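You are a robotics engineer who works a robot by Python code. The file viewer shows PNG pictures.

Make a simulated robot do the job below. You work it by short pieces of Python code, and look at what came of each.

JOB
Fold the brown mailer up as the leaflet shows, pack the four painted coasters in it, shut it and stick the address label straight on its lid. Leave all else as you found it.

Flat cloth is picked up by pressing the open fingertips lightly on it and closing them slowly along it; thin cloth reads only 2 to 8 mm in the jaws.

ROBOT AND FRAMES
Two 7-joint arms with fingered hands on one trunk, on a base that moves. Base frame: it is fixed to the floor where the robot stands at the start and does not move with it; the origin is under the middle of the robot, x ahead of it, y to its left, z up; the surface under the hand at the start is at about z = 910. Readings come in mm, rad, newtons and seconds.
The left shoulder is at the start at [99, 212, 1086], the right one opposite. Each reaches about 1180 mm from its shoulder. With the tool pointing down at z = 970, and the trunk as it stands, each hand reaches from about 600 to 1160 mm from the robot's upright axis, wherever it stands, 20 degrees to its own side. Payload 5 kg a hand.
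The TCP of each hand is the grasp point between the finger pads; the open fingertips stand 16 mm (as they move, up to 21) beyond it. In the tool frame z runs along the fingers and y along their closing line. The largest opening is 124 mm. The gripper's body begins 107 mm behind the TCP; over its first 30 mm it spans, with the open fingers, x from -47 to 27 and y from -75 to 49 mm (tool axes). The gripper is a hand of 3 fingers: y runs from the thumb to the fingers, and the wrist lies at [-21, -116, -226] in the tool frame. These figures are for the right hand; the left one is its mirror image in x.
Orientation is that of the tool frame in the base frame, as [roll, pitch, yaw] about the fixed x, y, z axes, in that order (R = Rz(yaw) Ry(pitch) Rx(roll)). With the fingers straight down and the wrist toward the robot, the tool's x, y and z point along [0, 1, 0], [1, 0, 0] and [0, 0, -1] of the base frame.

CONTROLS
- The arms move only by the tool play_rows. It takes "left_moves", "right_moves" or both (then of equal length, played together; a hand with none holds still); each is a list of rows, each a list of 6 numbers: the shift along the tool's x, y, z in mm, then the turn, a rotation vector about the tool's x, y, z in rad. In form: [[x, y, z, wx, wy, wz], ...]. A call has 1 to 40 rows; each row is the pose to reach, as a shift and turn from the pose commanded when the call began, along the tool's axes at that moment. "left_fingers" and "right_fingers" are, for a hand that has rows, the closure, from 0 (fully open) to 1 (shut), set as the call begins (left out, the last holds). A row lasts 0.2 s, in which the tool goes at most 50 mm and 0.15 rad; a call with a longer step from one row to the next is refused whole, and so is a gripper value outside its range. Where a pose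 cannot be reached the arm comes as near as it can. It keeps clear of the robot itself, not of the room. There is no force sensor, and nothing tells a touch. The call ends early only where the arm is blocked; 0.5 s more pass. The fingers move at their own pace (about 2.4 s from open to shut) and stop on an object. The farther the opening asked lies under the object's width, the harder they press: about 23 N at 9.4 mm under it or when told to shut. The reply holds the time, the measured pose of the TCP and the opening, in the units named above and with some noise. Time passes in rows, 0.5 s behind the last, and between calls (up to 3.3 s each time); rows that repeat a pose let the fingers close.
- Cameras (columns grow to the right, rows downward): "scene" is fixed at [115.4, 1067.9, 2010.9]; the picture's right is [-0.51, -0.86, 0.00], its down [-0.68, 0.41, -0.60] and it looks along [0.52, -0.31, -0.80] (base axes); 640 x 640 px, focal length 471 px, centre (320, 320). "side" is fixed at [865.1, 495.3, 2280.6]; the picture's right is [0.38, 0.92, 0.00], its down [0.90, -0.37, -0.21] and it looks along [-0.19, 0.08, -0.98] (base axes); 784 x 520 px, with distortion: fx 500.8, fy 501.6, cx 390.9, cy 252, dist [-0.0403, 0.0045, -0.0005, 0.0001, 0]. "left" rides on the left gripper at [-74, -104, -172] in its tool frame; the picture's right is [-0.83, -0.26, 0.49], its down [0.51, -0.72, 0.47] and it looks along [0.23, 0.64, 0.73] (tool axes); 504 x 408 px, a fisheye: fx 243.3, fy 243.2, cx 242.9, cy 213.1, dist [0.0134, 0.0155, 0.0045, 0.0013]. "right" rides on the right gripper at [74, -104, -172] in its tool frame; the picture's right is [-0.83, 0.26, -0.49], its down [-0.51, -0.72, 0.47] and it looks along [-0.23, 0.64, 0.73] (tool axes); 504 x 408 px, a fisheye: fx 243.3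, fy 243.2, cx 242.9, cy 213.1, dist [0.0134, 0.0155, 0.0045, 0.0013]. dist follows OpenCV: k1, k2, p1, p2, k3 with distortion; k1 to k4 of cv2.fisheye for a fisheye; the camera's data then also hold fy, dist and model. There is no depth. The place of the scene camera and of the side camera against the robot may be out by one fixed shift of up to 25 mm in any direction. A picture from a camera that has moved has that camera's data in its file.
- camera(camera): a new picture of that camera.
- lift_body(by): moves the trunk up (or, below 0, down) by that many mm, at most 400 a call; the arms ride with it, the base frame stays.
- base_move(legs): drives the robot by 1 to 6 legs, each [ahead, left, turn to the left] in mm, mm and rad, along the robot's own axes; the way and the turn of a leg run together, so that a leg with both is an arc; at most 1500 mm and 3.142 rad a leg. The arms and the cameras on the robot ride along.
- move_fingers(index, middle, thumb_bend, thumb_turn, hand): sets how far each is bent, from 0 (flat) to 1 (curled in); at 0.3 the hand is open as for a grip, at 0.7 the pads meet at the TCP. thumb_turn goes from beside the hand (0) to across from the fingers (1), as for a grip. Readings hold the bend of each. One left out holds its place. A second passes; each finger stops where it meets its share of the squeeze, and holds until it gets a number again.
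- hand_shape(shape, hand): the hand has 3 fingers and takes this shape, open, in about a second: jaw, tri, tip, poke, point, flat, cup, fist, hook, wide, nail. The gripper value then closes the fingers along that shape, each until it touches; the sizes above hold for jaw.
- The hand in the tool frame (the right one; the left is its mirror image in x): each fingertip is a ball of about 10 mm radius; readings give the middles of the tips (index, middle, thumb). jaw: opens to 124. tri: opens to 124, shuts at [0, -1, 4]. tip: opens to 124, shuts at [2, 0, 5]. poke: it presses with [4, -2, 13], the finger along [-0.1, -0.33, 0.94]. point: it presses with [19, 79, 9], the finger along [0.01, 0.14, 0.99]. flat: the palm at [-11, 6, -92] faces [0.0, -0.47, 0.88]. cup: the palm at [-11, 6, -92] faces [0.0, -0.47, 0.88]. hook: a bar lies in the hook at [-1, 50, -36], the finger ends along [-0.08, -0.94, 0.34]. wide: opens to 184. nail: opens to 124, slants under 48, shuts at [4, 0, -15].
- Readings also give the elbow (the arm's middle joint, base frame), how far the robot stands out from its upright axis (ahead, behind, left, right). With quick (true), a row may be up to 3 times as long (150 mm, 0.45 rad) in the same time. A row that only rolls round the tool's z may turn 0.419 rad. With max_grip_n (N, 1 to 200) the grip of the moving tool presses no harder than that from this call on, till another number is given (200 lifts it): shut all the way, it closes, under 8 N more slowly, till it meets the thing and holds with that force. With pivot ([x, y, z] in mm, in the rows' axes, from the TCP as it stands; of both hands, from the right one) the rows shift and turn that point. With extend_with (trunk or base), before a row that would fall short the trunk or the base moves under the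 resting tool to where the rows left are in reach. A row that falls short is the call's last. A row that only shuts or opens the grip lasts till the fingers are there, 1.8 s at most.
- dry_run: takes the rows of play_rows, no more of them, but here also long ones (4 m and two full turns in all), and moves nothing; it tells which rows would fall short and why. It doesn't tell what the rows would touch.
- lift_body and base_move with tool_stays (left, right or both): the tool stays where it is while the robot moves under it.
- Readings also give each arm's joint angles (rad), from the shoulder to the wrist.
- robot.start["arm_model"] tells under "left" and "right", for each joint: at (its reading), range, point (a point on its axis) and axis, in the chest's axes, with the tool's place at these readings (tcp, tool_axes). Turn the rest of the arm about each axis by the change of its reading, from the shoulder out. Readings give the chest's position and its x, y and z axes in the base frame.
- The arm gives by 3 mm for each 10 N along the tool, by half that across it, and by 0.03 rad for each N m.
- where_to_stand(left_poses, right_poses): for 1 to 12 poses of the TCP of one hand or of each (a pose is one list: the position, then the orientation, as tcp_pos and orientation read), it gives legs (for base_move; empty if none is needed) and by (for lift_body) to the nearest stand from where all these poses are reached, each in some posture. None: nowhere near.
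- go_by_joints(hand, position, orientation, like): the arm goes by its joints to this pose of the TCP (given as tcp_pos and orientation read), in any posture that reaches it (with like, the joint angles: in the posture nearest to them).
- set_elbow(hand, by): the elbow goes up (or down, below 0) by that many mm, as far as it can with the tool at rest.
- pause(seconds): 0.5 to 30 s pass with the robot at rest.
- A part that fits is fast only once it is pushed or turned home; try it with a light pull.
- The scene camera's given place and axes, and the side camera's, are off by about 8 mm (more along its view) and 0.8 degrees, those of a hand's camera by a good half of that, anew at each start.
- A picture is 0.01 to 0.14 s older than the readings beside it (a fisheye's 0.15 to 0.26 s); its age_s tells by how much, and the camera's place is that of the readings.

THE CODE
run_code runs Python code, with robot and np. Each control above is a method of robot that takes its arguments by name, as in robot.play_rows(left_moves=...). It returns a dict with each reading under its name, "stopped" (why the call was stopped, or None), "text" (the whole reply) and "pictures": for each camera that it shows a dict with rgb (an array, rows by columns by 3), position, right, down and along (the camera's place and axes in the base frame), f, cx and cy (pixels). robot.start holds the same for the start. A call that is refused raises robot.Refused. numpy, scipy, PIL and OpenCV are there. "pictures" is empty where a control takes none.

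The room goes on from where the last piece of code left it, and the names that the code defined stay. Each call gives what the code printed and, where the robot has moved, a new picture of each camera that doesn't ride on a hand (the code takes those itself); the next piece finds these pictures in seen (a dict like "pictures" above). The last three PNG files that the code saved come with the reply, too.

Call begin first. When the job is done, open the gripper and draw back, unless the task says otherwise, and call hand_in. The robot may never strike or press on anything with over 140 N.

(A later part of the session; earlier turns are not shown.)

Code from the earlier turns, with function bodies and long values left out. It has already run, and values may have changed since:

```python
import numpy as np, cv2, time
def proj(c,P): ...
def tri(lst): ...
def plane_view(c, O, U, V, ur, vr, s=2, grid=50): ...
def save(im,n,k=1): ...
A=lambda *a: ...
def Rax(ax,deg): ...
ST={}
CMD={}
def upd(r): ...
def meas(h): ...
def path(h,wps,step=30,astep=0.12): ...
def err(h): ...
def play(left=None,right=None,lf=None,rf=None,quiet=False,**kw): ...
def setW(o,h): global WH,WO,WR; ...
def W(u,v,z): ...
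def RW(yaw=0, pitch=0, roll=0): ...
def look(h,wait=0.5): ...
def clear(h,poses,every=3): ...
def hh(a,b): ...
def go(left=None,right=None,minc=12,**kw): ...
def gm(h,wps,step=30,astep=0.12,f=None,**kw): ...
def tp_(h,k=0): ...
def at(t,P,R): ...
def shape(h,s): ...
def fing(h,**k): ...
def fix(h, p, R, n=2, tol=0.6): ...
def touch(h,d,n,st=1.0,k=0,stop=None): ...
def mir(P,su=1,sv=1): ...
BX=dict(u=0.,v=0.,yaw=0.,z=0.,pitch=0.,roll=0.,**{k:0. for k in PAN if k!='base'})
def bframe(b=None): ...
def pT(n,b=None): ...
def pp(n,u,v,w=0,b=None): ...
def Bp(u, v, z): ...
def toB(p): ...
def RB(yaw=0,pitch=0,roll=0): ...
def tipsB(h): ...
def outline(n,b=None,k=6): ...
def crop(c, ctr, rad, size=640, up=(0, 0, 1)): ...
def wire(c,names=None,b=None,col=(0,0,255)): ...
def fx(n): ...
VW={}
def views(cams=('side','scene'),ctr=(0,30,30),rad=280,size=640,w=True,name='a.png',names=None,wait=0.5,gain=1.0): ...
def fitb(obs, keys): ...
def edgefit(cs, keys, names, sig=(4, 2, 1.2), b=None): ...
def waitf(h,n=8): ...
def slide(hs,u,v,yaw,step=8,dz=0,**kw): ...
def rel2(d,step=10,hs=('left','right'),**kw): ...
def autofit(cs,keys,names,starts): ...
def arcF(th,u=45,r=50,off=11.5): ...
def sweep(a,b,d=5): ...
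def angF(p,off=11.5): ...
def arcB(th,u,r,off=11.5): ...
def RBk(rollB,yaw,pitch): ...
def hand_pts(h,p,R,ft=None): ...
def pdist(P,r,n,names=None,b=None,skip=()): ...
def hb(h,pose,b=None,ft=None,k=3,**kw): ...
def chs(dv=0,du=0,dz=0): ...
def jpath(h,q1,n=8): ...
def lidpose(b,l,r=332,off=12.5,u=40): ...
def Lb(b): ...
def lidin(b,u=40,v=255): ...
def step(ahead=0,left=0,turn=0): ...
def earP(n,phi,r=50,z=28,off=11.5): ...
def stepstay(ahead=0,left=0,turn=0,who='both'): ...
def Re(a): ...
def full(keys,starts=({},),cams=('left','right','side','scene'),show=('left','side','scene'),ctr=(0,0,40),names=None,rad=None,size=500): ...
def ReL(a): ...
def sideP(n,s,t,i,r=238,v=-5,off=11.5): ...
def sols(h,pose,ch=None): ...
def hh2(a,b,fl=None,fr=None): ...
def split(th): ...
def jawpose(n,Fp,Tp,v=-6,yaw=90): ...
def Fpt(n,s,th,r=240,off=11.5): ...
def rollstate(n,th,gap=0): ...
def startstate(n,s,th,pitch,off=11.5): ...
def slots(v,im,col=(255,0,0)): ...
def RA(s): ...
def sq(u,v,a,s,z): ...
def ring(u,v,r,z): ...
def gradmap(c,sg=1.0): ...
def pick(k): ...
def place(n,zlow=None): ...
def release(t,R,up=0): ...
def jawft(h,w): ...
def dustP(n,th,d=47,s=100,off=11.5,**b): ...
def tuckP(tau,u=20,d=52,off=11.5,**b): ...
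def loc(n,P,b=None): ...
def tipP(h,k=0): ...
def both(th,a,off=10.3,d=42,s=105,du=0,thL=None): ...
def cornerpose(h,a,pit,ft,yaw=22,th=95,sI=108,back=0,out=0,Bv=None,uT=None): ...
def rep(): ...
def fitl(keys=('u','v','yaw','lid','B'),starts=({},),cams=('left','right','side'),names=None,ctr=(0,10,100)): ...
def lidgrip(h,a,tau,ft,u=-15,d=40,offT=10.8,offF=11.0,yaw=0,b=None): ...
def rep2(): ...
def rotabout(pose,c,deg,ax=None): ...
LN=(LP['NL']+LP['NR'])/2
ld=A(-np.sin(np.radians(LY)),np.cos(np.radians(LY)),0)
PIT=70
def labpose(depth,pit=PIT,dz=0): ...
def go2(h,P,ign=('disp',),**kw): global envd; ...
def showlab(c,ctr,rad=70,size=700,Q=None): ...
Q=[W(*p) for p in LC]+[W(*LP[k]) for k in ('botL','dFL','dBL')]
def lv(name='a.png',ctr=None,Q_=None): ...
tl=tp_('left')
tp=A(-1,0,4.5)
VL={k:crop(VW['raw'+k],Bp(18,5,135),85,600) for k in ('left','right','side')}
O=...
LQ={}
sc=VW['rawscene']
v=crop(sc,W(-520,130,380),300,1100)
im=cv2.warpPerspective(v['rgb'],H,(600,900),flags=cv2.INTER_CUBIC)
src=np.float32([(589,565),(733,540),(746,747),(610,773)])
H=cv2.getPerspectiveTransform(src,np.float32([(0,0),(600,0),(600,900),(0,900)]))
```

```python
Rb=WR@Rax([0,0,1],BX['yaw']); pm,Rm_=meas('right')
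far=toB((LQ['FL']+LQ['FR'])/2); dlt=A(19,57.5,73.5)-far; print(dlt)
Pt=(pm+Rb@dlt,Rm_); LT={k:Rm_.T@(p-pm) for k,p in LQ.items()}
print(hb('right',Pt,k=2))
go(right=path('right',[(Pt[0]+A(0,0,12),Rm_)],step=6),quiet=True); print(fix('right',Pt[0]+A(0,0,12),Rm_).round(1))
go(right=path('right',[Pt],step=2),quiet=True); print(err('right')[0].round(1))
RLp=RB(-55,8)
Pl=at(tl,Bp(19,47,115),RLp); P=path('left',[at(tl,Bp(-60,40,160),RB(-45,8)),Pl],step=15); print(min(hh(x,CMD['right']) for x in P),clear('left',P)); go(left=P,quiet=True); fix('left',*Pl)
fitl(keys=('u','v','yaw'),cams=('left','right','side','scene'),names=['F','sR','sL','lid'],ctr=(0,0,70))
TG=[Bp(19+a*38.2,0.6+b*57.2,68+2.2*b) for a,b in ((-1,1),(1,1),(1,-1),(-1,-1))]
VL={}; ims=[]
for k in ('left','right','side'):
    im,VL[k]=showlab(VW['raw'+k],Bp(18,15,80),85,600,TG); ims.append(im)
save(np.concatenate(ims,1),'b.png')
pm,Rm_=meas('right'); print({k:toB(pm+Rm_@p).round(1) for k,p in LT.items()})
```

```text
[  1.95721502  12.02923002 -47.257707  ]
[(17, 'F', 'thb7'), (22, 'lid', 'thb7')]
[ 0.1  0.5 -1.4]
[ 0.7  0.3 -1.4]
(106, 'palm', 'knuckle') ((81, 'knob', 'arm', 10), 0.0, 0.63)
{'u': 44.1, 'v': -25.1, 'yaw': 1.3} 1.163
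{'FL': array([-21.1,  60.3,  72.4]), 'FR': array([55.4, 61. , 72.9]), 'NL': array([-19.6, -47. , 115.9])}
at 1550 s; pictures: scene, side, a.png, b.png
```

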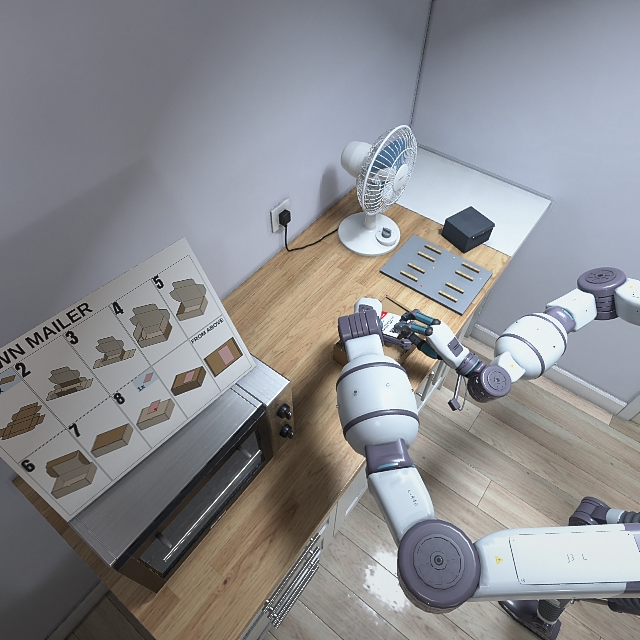

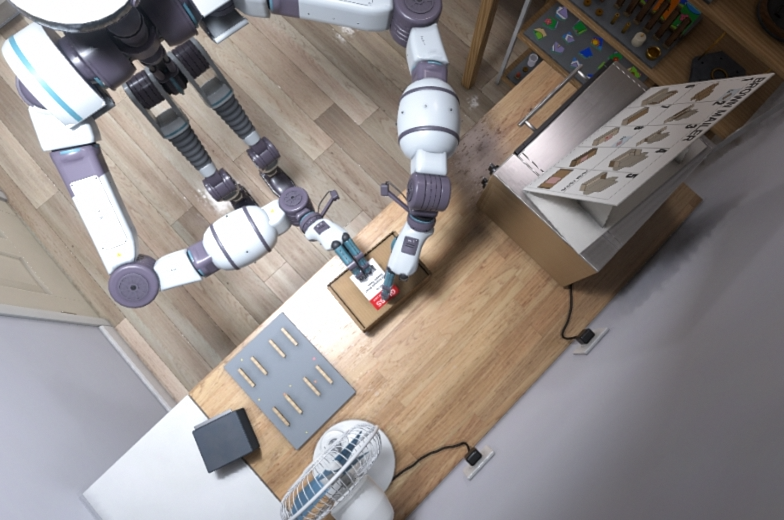

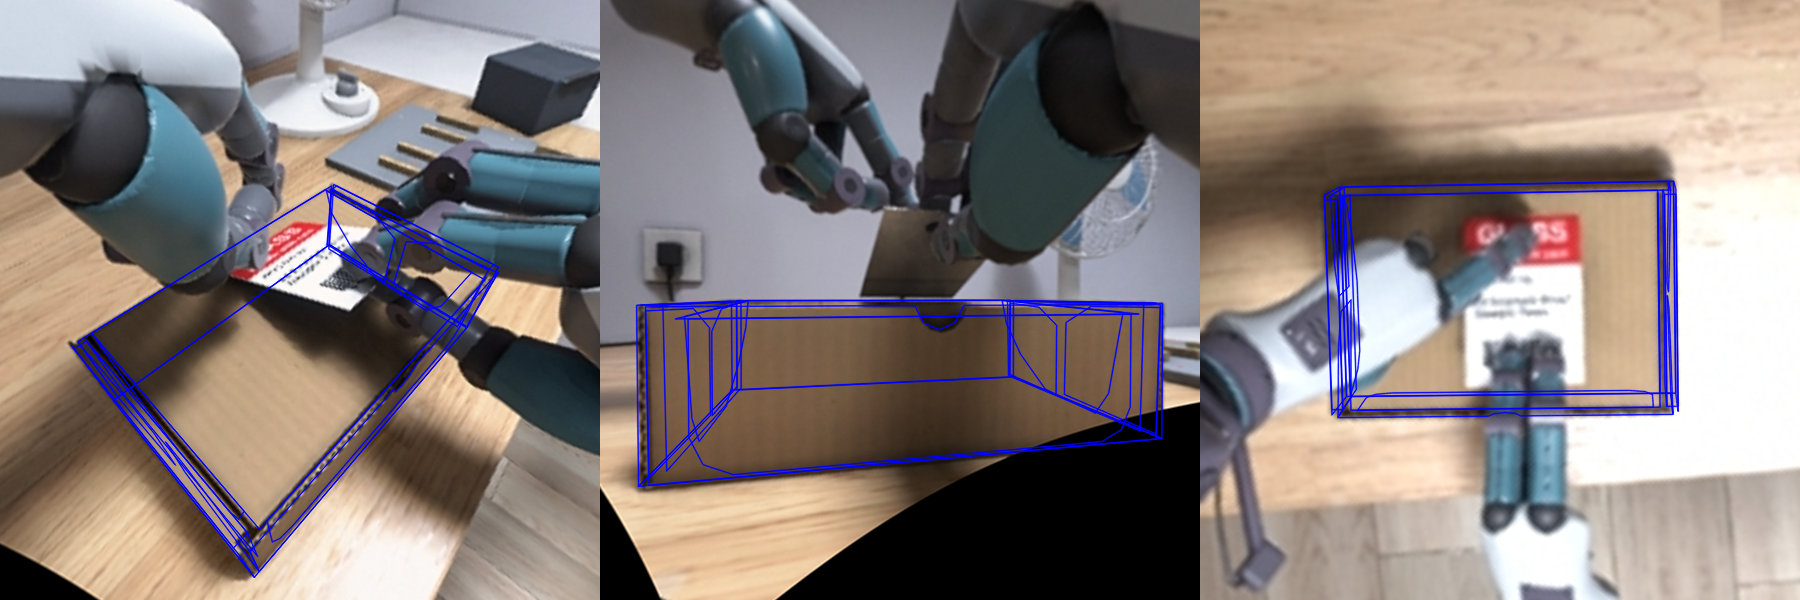

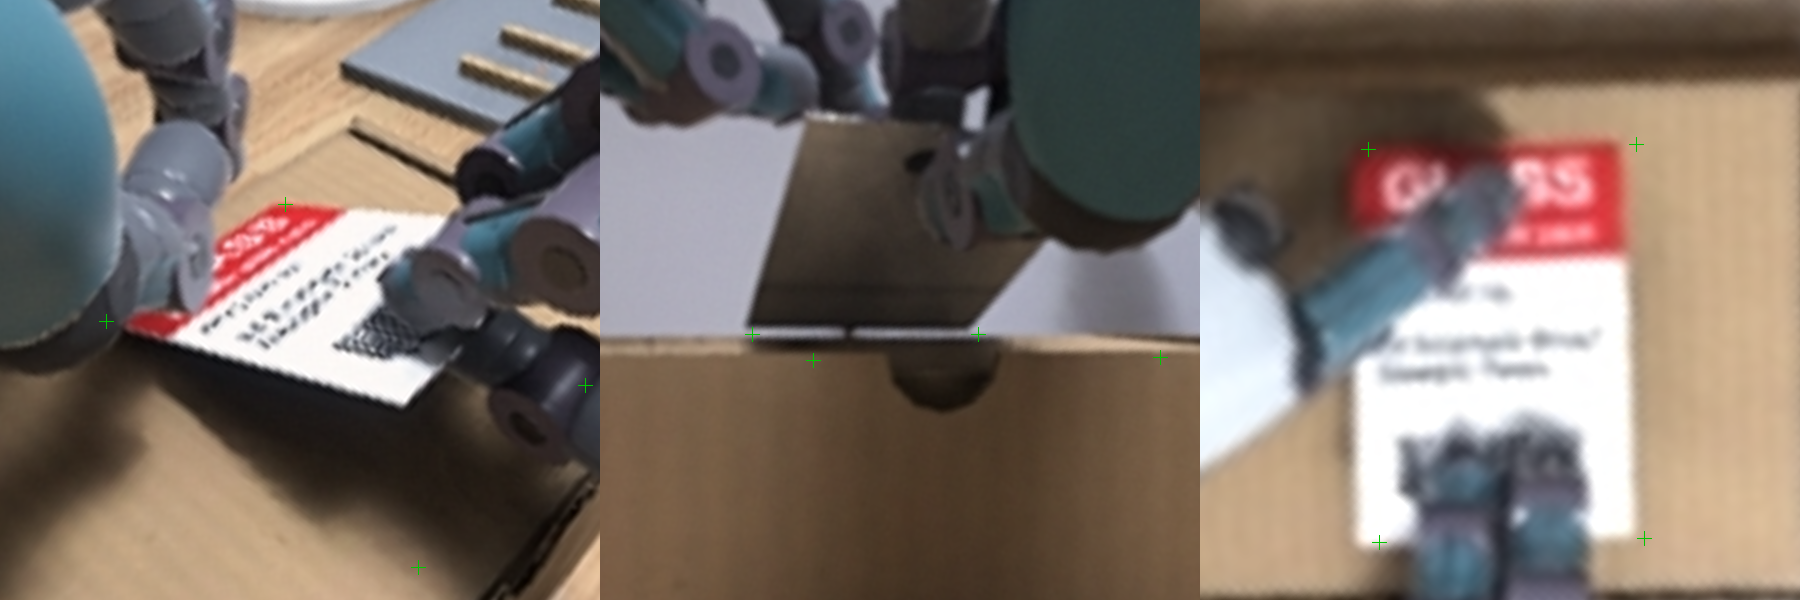

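```python
c0=CMD['right']; E=pm+Rm_@((LT['FL']+LT['FR'])/2)
sh=Rb@A(0.8,-1.0,-4.5)
P=[(c0[0]+sh*f,c0[1]) for f in (0.33,0.66,1.0)]
c1=P[-1]; pin=c1[0]+c1[1]@tp
for f in np.linspace(0,1,6)[1:]:
    x=rotabout(c1,pin,2.0*f); P.append((x[0]+Rb@A(0,-2.7*f,-8*f),x[1]))
print(hb('right',P[-1],k=2)); go(right=P,quiet=True)
go(left=path('left',[at(tl,Bp(19,48,92),RLp)],step=6),quiet=True)
i0=showlab(look('right'),Bp(18,15,80),85,600,TG)[0]
print(touch('left',(0,0,-1),7,st=2.0),tipsB('left')[0])
ims=[showlab(look('left'),Bp(18,15,80),85,600,TG)[0],i0,showlab(fx('right'),Bp(18,15,80),85,600,TG)[0]]
save(np.concatenate(ims,1),'b.png')
```

```text
[(3, 'F', 'thb7'), (9, 'lid', 'thb8')]
[(2.0, 6.5, 6.5), (4.0, 6.6, 6.6), (6.0, 9.1, 8.9), (8.0, 11.2, 11.0), (10.0, 12.2, 11.9), (12.0, 13.1, 12.7), (14.0, 14.0, 13.2)] [19.2 47.2 81.4]
at 1557 s; pictures: scene, side, b.png
```

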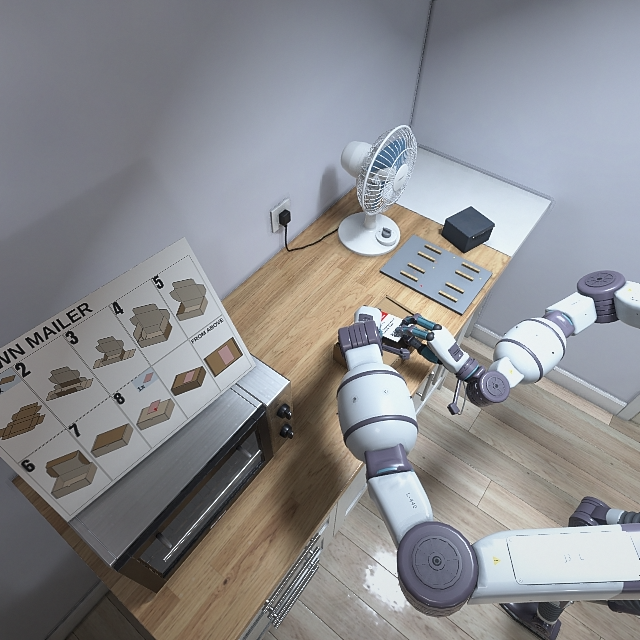

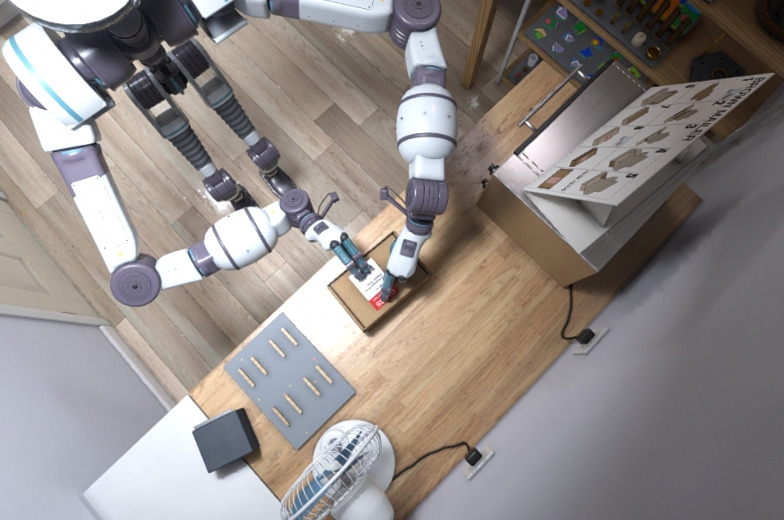

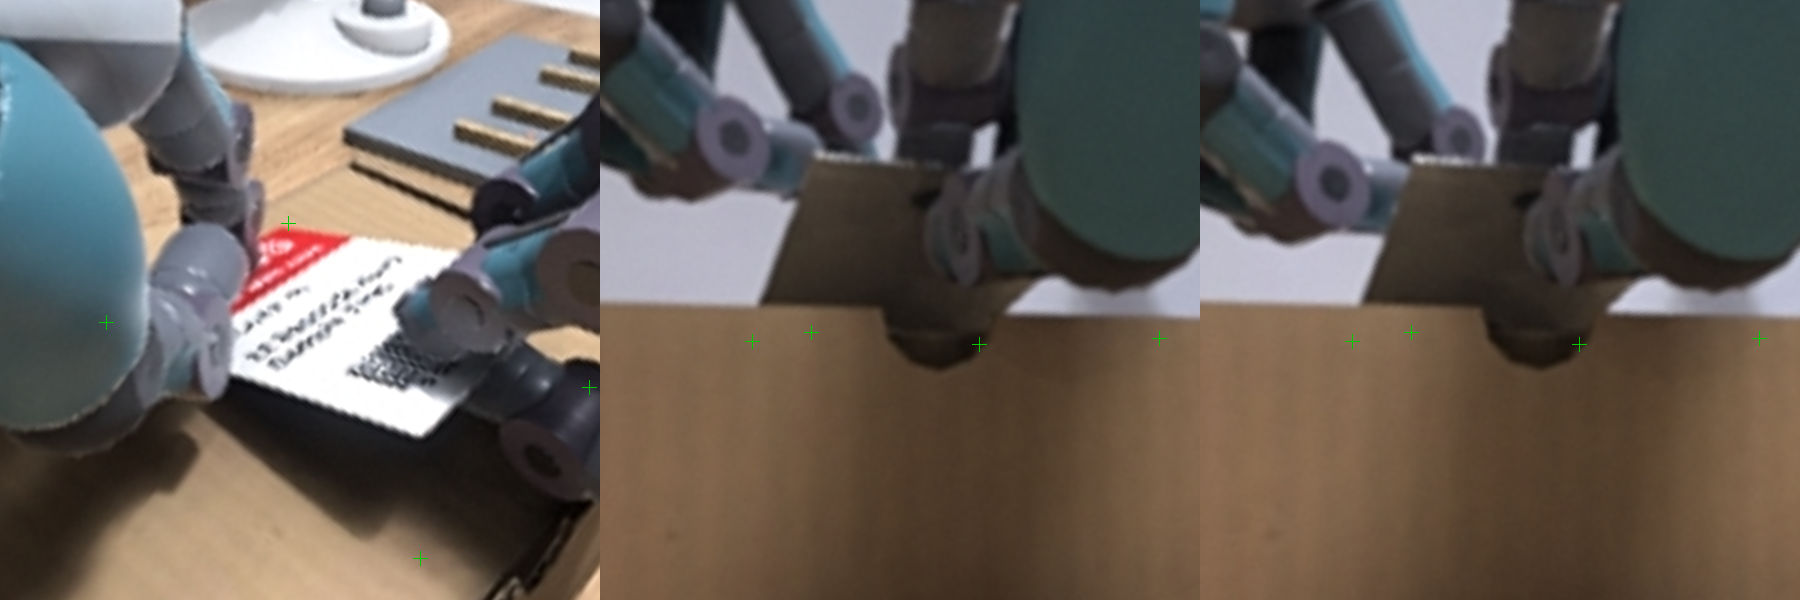

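```python
print(touch('left',(0,0,-1),1,st=1.5),tipsB('left')[0])
c0=CMD['right']
play(right=[(c0[0]+A(0,0,2),c0[1]),(c0[0]+A(0,0,4),c0[1])],rf=1-12/124,quiet=True); waitf('right',3); print(ST['right_gripper_width'],tipsB('right'))
c0=CMD['right']
P=path('right',[(c0[0]+Rb@A(0,-30,2),c0[1])],step=3); print(min(hb('right',x,k=1) for x in P)); go(right=P,quiet=True)
i0=showlab(look('left'),Bp(18,0,80),85,600,TG)[0]
gm('right',[(CMD['right'][0]+Rb@A(0,-30,25),None),(Bp(120,-120,170),RB(15,40)),(Bp(170,-30,170),RB(35,12))],step=18,quiet=True)
ims=[i0,showlab(look('right'),Bp(18,0,70),85,600,TG)[0],showlab(fx('side'),Bp(18,0,70),85,600,TG)[0]]
save(np.concatenate(ims,1),'b.png')
```

```text
[(1.5, 1.7, 1.3)] [20.  46.5 80.2]
11.3 [[  9.9 -34.1 114.3]
 [ 35.5 -33.7 115.2]
 [ 18.4 -43.2  88.2]]
[(2, 'F', 'thb7')]
at 1569 s; pictures: scene, side, b.png
```

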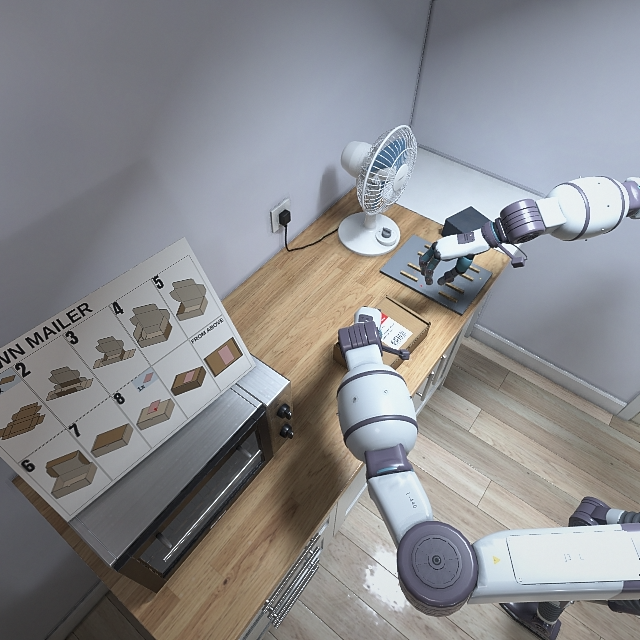

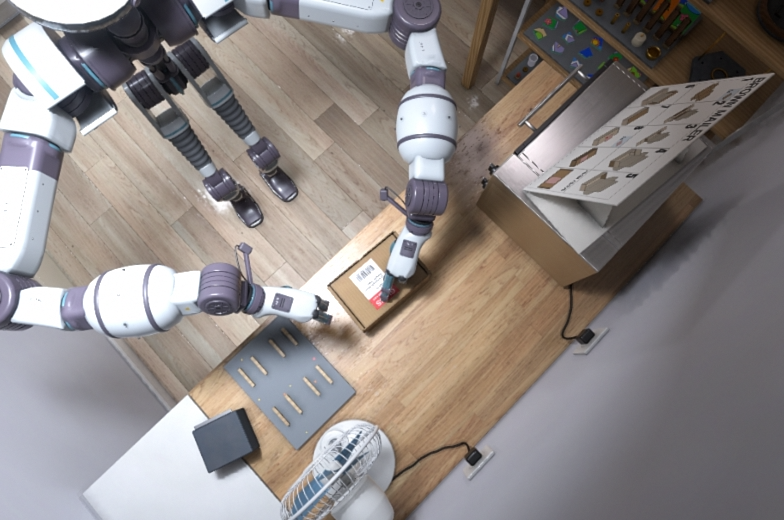

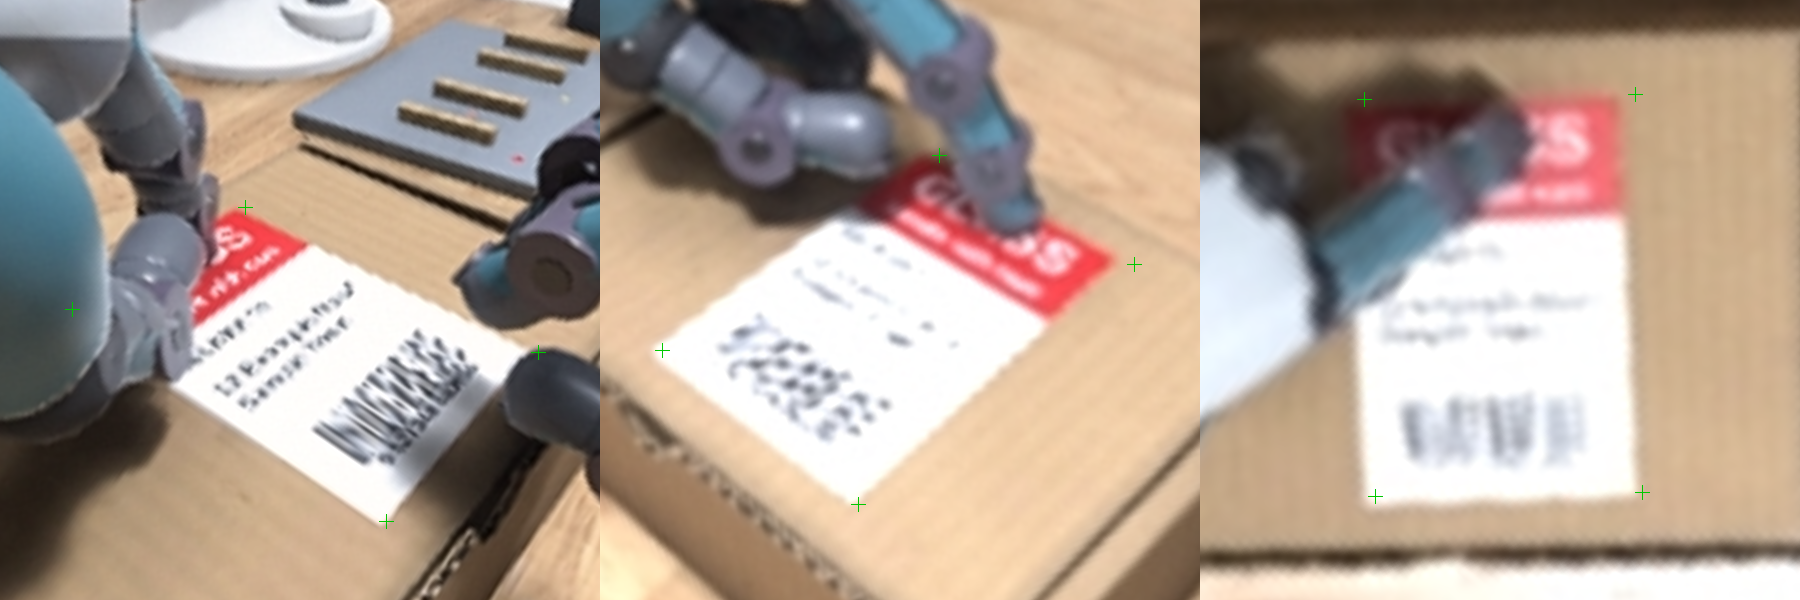

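```python
shape('right','point'); waitf('right'); tr=tp_('right'); RRp=RB(30,18)
def ztop(v): return 70.8-(74-v)*0.033
def dab(h,t,R_,u,v,deep=4.5):
    z=ztop(v)+11
    gm(h,[at(t,Bp(u,v,z+9),R_)],step=15,quiet=True)
    P=path(h,[at(t,Bp(u,v,z-deep),R_)],step=3.5); P+=[P[-1]]*3; go(**{h:P},quiet=True)
    o=tipsB(h)[0]; gm(h,[at(t,Bp(u,v,z+9),R_)],step=7,quiet=True)
    return o.tolist(),round(o[2]-(z-deep),1)
print([hh2(CMD['left'],at(tr,Bp(18,v,80),RRp),np.array(ST['left_fingertips']),np.array(ST['right_fingertips'])) for v in (10,-9,-28,-47)], hb('right',at(tr,Bp(18,-9,80),RRp),k=2,skip=('idx_tip',)))
gm('right',[at(tr,Bp(60,-20,125),RRp),at(tr,Bp(18,-5,100),RRp)],step=20,quiet=True); fix('right',*at(tr,Bp(18,-5,100),RRp))
for v in (-5,-26,-46): print(dab('right',tr,RRp,18,v))
save(np.concatenate([showlab(look('left'),Bp(18,0,70),95,600,TG)[0],showlab(fx('right'),Bp(18,0,70),95,600,TG)[0]],1),'b.png')
```

```text
[(17, 'idx_tip', 'idx_tip'), (28, 'thb_tip', 'idx_tip'), (42, 'thb_tip', 'idx_tip'), (57, 'thb_tip', 'idx_tip')] [(17, 'F', 'thb8'), (20, 'lid', 'idx8')]
([18.7, -5.0, 76.3], np.float64(1.6))
([17.7, -28.8, 74.7], np.float64(0.7))
([19.2, -46.0, 75.3], np.float64(2.0))
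at 1586 s; pictures: scene, side, b.png
```

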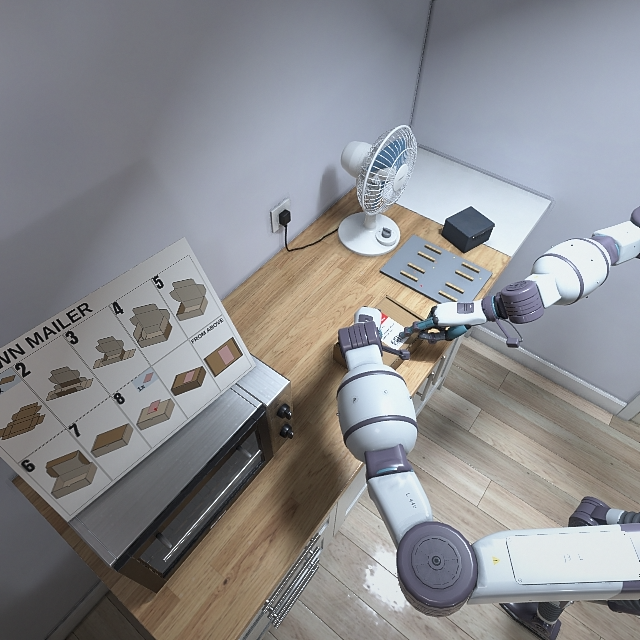

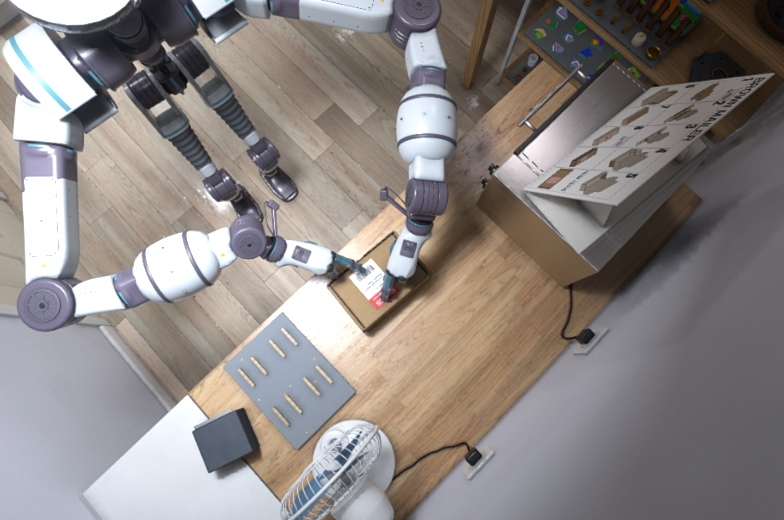

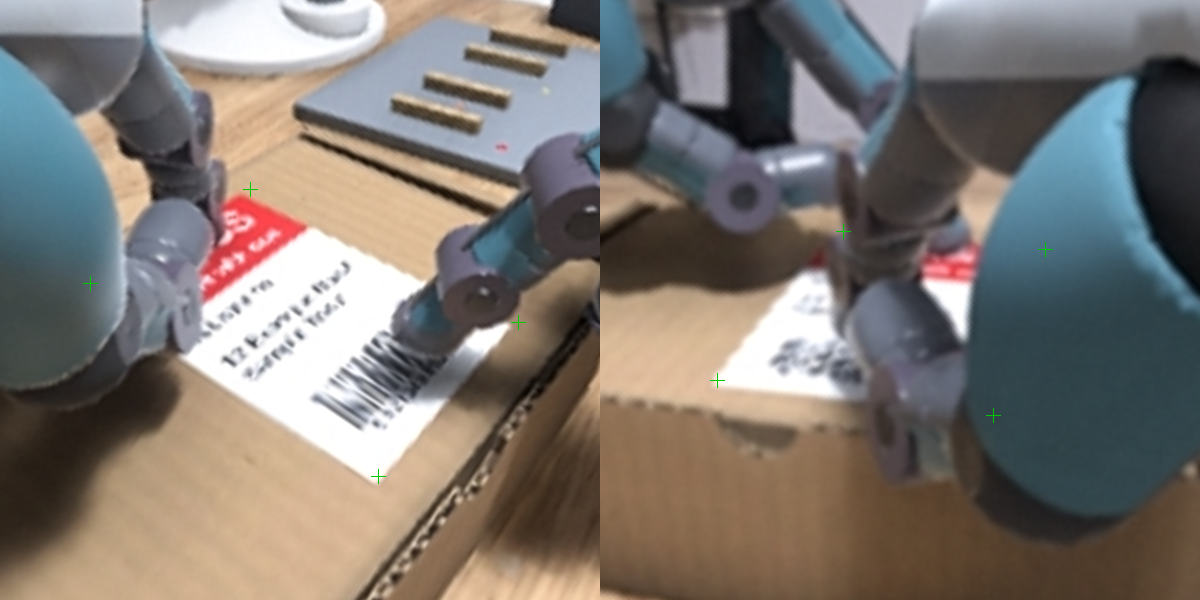

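```python
gm('left',[(CMD['left'][0]+A(0,0,25),None)],step=6,quiet=True); gm('left',[(Bp(-150,-50,190),RB(-30,10))],quiet=True)
log=[]
for i,v in enumerate((48,29,10,-9,-28,-47)):
    for u in ((18,45,-9) if i%2==0 else (-9,18,45)):
        o,lag=dab('right',tr,RRp,u,v,deep=7); log.append((o,float(lag)))
        if o[2]<ztop(v)+3: raise RuntimeError(log)
print(log)
gm('right',[at(tr,Bp(60,-40,130),RRp),(Bp(170,-60,170),RB(35,15))],step=20,quiet=True)
fitl(keys=('u','v','yaw','lid','B','F'),cams=('left','right','side','scene'),names=['F','sR','sL','lid'],ctr=(0,0,50))
save(np.concatenate([VW[k]['rgb'] for k in ('left','right','side')],1),'b.png')
```

```text
[([19.6, 47.8, 78.0], 4.1), ([45.5, 47.5, 78.0], 4.1), ([-8.3, 46.4, 77.0], 3.1), ([-9.6, 28.1, 77.6], 4.3), ([16.7, 29.1, 76.9], 3.6), ([44.6, 29.4, 78.5], 5.2), ([18.6, 9.5, 76.5], 3.8), ([43.3, 11.0, 76.1], 3.4), ([-7.8, 11.8, 76.7], 4.0), ([-7.7, -10.7, 76.2], 4.1), ([19.6, -8.9, 74.9], 2.8), ([45.9, -8.5, 77.4], 5.3), ([18.1, -29.1, 74.9], 3.5), ([46.3, -26.8, 75.4], 4.0), ([-7.0, -28.7, 75.7], 4.3), ([-8.4, -47.6, 74.7], 3.9), ([16.9, -46.5, 74.3], 3.5), ([45.0, -46.6, 75.4], 4.6)]
{'u': 43.5, 'v': -24.1, 'yaw': 1.5, 'lid': 92.6, 'B': 90.3, 'F': 86.9} 1.191
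at 1662 s; pictures: scene, side, a.png, b.png
```

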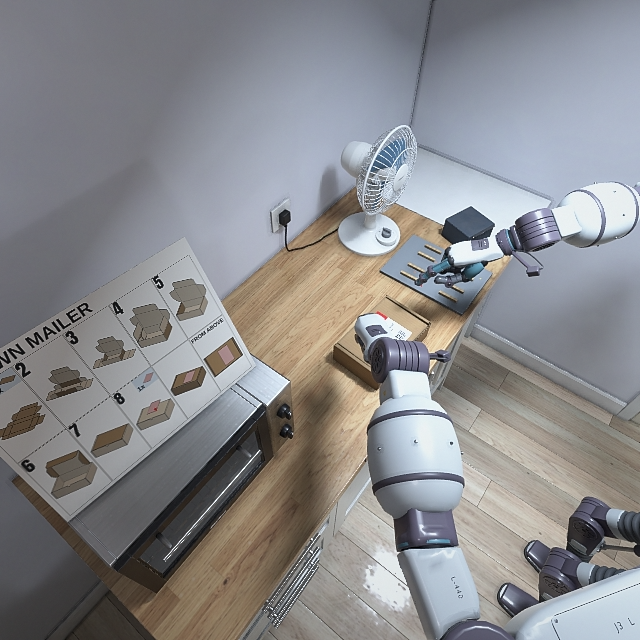

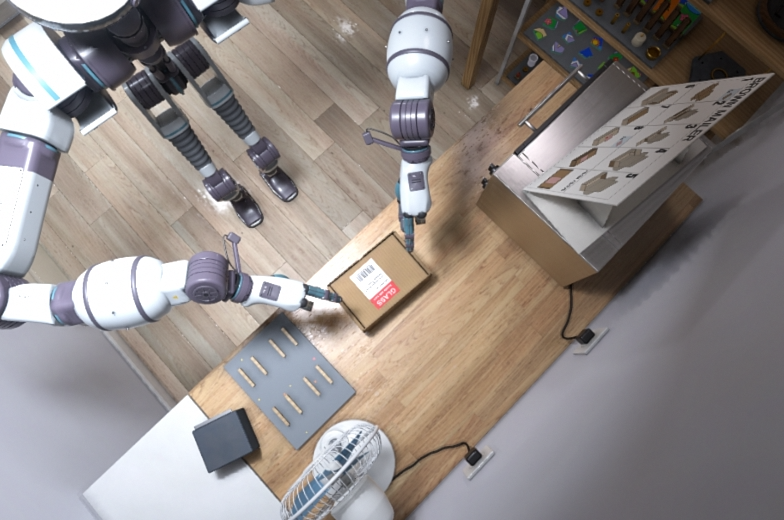

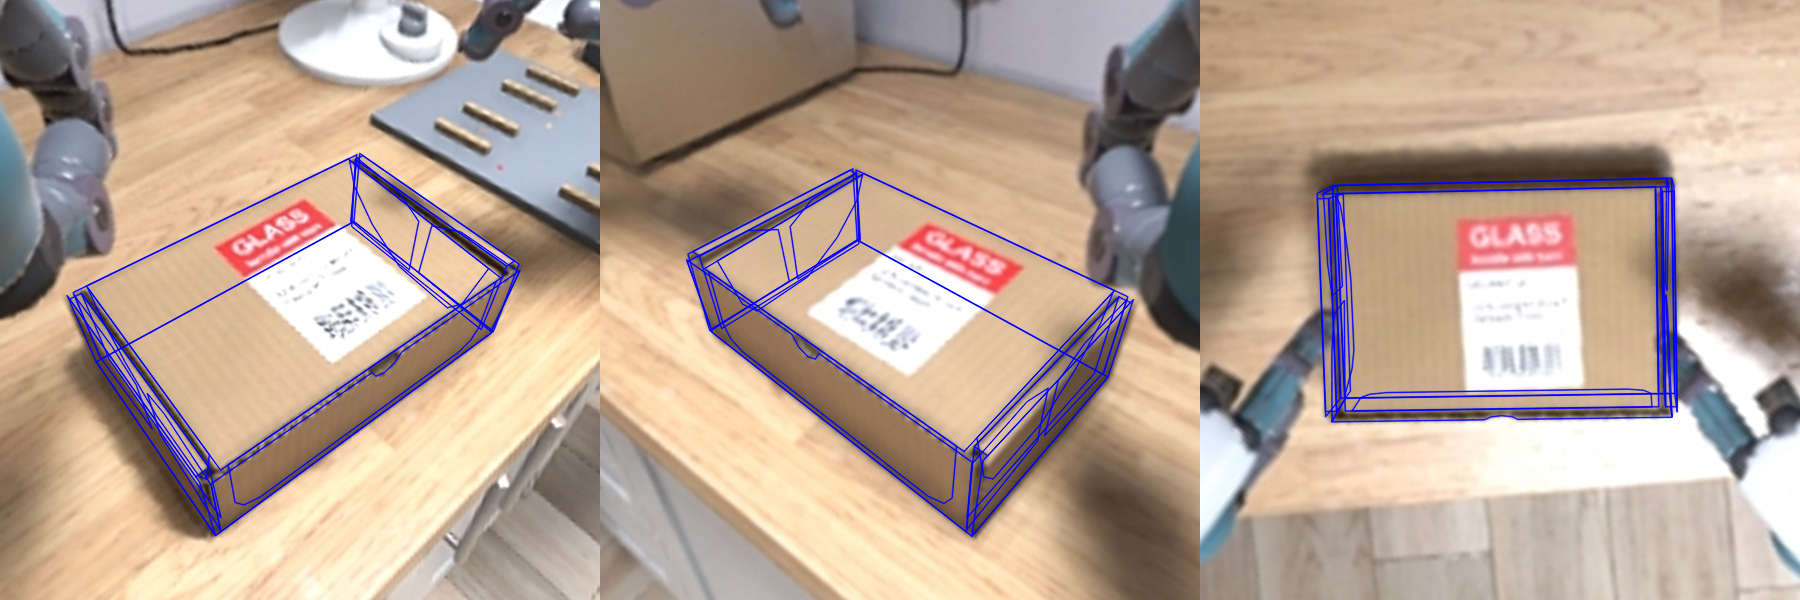

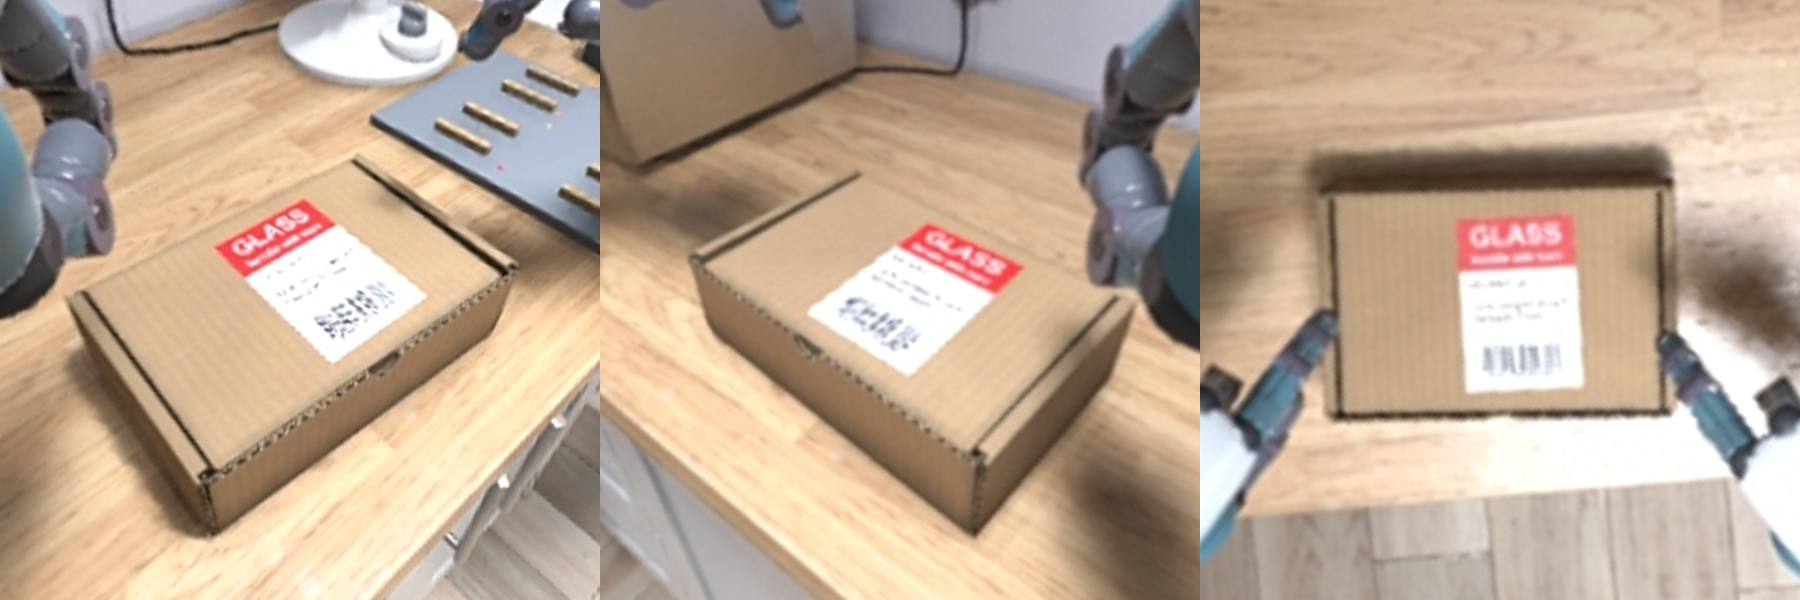

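```python
Rb=WR@Rax([0,0,1],BX['yaw']); Rl_=Rb@Rax([1,0,0],2.0); O_=Bp(0,0,68.2); s=3; ims=[]
for k in ('left','right','side'):
    im=plane_view(VW['raw'+k],O_,Rl_[:,0],Rl_[:,1],(-130,130),(-95,95),s,0); f=im.astype(int)
    m=(((f[...,2]>200)&(f[...,1]>205))|((f[...,0]>170)&(f[...,0]-f[...,1]>70))).astype(np.uint8)
    m[:, :int(95*s)]=0; m[:,int(205*s):]=0; m[:int(28*s)]=0; m[int(163*s):]=0
    m=cv2.morphologyEx(m,cv2.MORPH_CLOSE,np.ones((15,15))); cs_,_=cv2.findContours(m,cv2.RETR_EXTERNAL,cv2.CHAIN_APPROX_NONE); c_=max(cs_,key=cv2.contourArea)[:,0]
    U=c_[:,0]/s-130; V=95-c_[:,1]/s; mid=np.abs(V)<45; an=[]
    for side in (U<U.mean(),U>U.mean()):
        p=np.polyfit(V[mid&side],U[mid&side],1); an.append((round(-np.degrees(np.arctan(p[0])),1),round(p[1],1)))
    g=cv2.GaussianBlur(f.mean(2).astype(np.float32),(0,0),1.5); gs=[]
    for lo,hi in ((-114,-98),(98,114)):
        vs=np.arange(-55,56,2.); us=[lo+np.argmin(g[int((95-v)*s),int((lo+130)*s):int((hi+130)*s)])/s for v in vs]; p=np.polyfit(vs,us,1); gs.append((round(-np.degrees(np.arctan(p[0])),1),round(p[1],1)))
    print(k,'label edges (deg, u)',an,'v range',V.min().round(1),V.max().round(1),'lid gaps',gs); ims.append(cv2.resize(im,(600,438)))
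save(np.concatenate(ims,1),'a.png')
```

```text
left label edges (deg, u) [(np.float64(2.0), np.float64(-25.5)), (np.float64(1.8), np.float64(52.7))] v range -59.7 58.7 lid gaps [(np.float64(0.2), np.float64(-107.9)), (np.float64(1.0), np.float64(105.9))]
right label edges (deg, u) [(np.float64(2.0), np.float64(-23.1)), (np.float64(1.8), np.float64(55.3))] v range -60.0 59.0 lid gaps [(np.float64(-1.2), np.float64(-106.4)), (np.float64(-0.3), np.float64(108.5))]
side label edges (deg, u) [(np.float64(2.5), np.float64(-24.4)), (np.float64(1.8), np.float64(53.2))] v range -60.3 58.3 lid gaps [(np.float64(-0.6), np.float64(-108.2)), (np.float64(1.4), np.float64(107.9))]
at 1662 s; pictures: a.png
```

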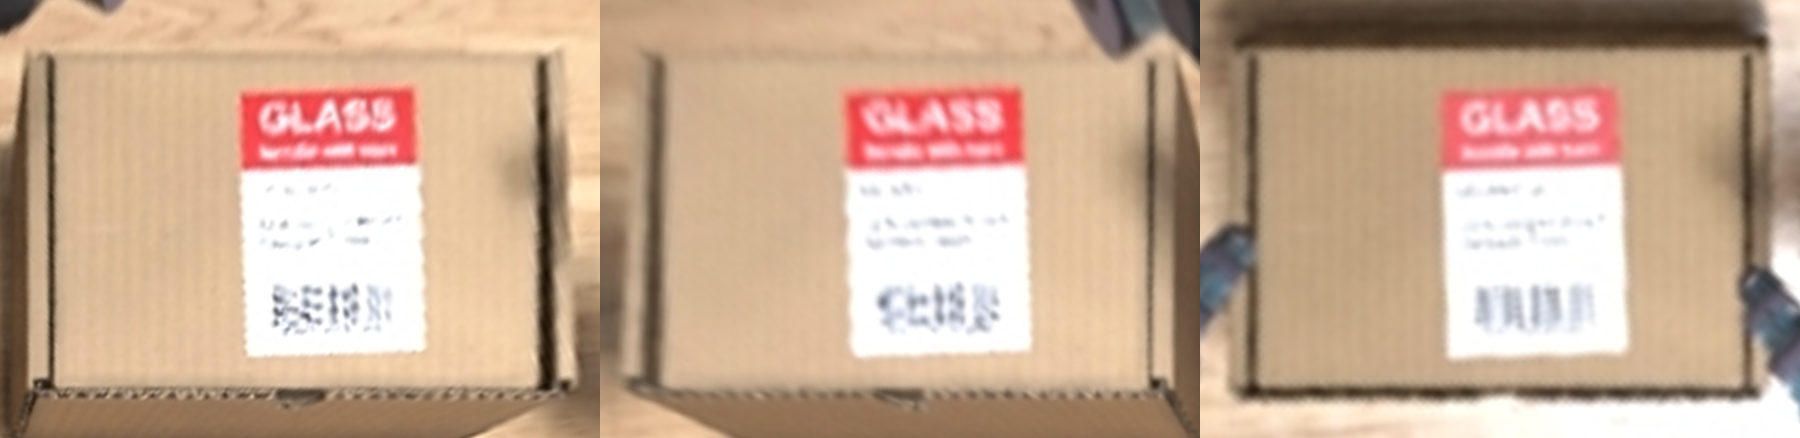

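```python
def labmeas(c):
    im=plane_view(c,O_,Rl_[:,0],Rl_[:,1],(-130,130),(-95,95),s,0); f=im.astype(int)
    m=(((f[...,2]>200)&(f[...,1]>205))|((f[...,0]>170)&(f[...,0]-f[...,1]>70))).astype(np.uint8)
    m[:, :int(95*s)]=0; m[:,int(205*s):]=0; m[:int(28*s)]=0; m[int(163*s):]=0
    m=cv2.morphologyEx(m,cv2.MORPH_CLOSE,np.ones((15,15))); cs_,_=cv2.findContours(m,cv2.RETR_EXTERNAL,cv2.CHAIN_APPROX_NONE); c_=max(cs_,key=cv2.contourArea)[:,0]
    U=c_[:,0]/s-130; V=95-c_[:,1]/s; mid=np.abs(V)<45; an=[]
    for side in (U<U.mean(),U>U.mean()):
        p=np.polyfit(V[mid&side],U[mid&side],1); an+=[round(float(-np.degrees(np.arctan(p[0]))),1),round(float(p[1]),1)]
    return an+[round(float(V.min()),1),round(float(V.max()),1)],im
side0=VW['rawside']; homeL=CMD['left']; homeR=CMD['right']
RLh=RB(-35,15)
gm('left',[at(tl,Bp(-65,10,110),RLh),at(tl,Bp(-65,10,88),RLh)],step=15,quiet=True); gm('left',[at(tl,Bp(-65,10,ztop(10)+4),RLh)],step=3,quiet=True); print(tipsB('left')[0])
gm('right',[at(tr,Bp(10,42,115),RRp),at(tr,Bp(10,42,90),RRp)],step=15,quiet=True)
gm('right',[at(tr,Bp(10,42,ztop(42)+6.5),RRp)],step=3,quiet=True); t0=tipsB('right')[0]
gm('right',[at(tr,Bp(18,42,ztop(42)+6.5),RRp)],step=1.5,quiet=True); print(t0,tipsB('right')[0])
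go(right=path('right',[(CMD['right'][0]+A(0,0,25),None),homeR],step=15),quiet=True)
go(left=path('left',[(CMD['left'][0]+A(0,0,25),None),homeL],step=15),quiet=True); upd(robot.pause(seconds=0.6))
ims=[]
for k in ('left','right','side'):
    m,im=labmeas(fx(k)); print(k,m); ims.append(cv2.resize(im,(600,438)))
save(np.concatenate(ims,1),'a.png')
```

```text
[-64.7   9.4  75.8]
[11.5 40.5 77.8] [18.  43.1 76.2]
left [2.2, -23.9, 1.7, 53.6, -58.7, 59.3]
right [2.4, -24.1, 1.7, 53.7, -59.3, 58.3]
side [2.4, -24.4, 1.8, 53.2, -60.3, 58.3]
at 1678 s; pictures: scene, side, a.png
```

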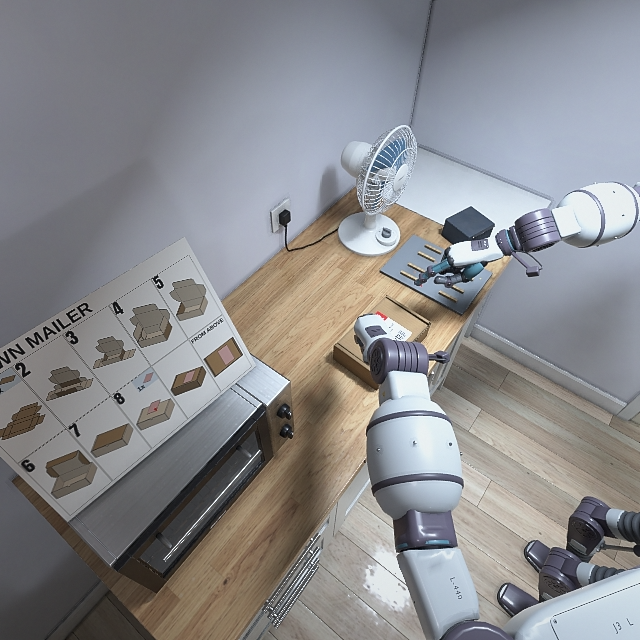

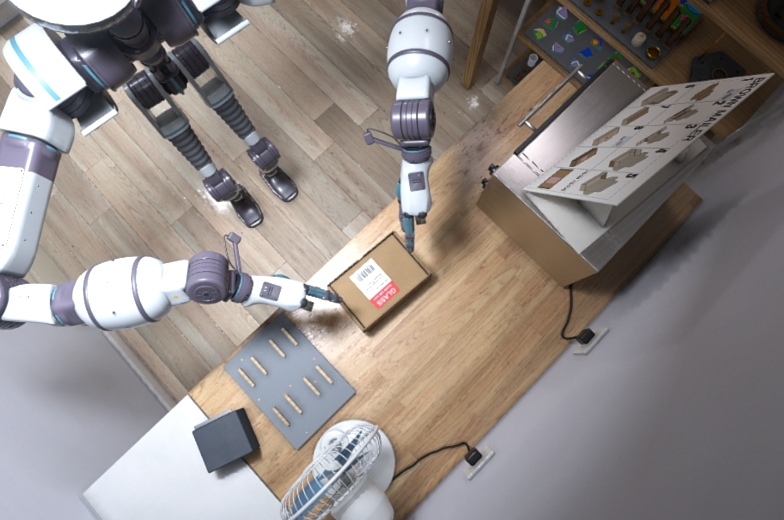

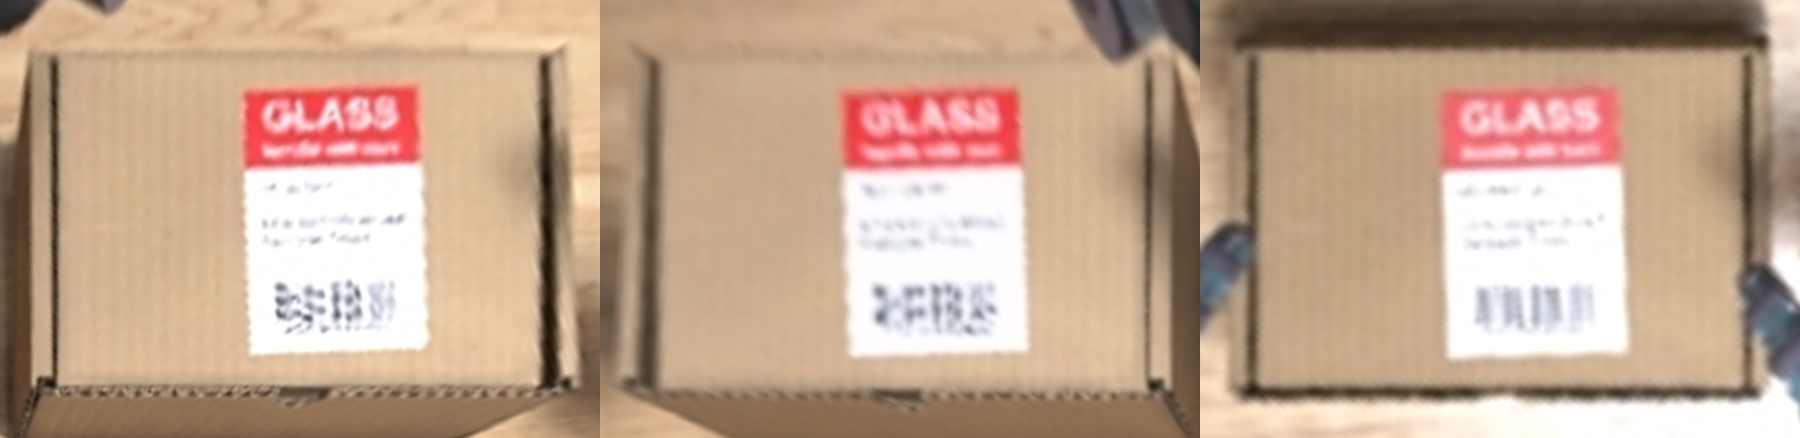

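```python
gm('right',[at(tr,Bp(40,10,130),RRp),at(tr,Bp(-16,50,100),RRp)],step=20,quiet=True)
print([dab('right',tr,RRp,u,v,deep=6.5) for u,v in ((-16,50),(-15,18),(-14,-18),(-13,-50))])
gm('right',[at(tr,Bp(20,-50,130),RRp),(Bp(200,-130,230),RB(25,20))],step=20,quiet=True)
gm('left',[(Bp(-170,-140,240),RB(-25,20))],step=20,quiet=True)
shape('left','jaw'); shape('right','jaw'); play(lf=0.0,rf=0.0,quiet=True,max_grip_n=200)
upd(robot.pause(seconds=25))
print(ST['left_gripper_width'],ST['right_gripper_width'],tipsB('left'),tipsB('right'))
fitl(keys=('u','v','yaw','lid','B','F'),cams=('left','right','side','scene'),names=['F','sR','sL','lid'],ctr=(0,0,50))
save(np.concatenate([VW[k]['rgb'] for k in ('left','right','scene')],1),'a.png')
print(labmeas(VW['rawside'])[0])
p0=robot.start['pictures']
save(np.concatenate([np.concatenate([p0['scene']['rgb'],VW['rawscene']['rgb']],1),cv2.resize(np.concatenate([p0['side']['rgb'],VW['rawside']['rgb']],1),(1280,424),interpolation=cv2.INTER_AREA)],0),'b.png')
```

```text
[([-15.8, 50.6, 77.1], np.float64(2.6)), ([-15.8, 18.5, 76.9], np.float64(3.4)), ([-12.6, -19.4, 75.6], np.float64(3.3)), ([-12.6, -50.7, 74.1], np.float64(2.9))]
120.2 116.3 [[-132.2  -80.   259.7]
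 [-153.7  -68.7  259.3]
 [-199.1 -199.9  214.6]] [[ 163.6  -70.7  250.1]
 [ 186.6  -58.5  249.6]
 [ 231.3 -188.7  205.3]]
{'u': 43.1, 'v': -24.0, 'yaw': 1.5, 'lid': 91.6, 'B': 90.4, 'F': 87.8} 1.149
[2.4, -24.4, 1.8, 53.2, -60.3, 58.3]
at 1732 s; pictures: scene, side, a.png, b.png
```

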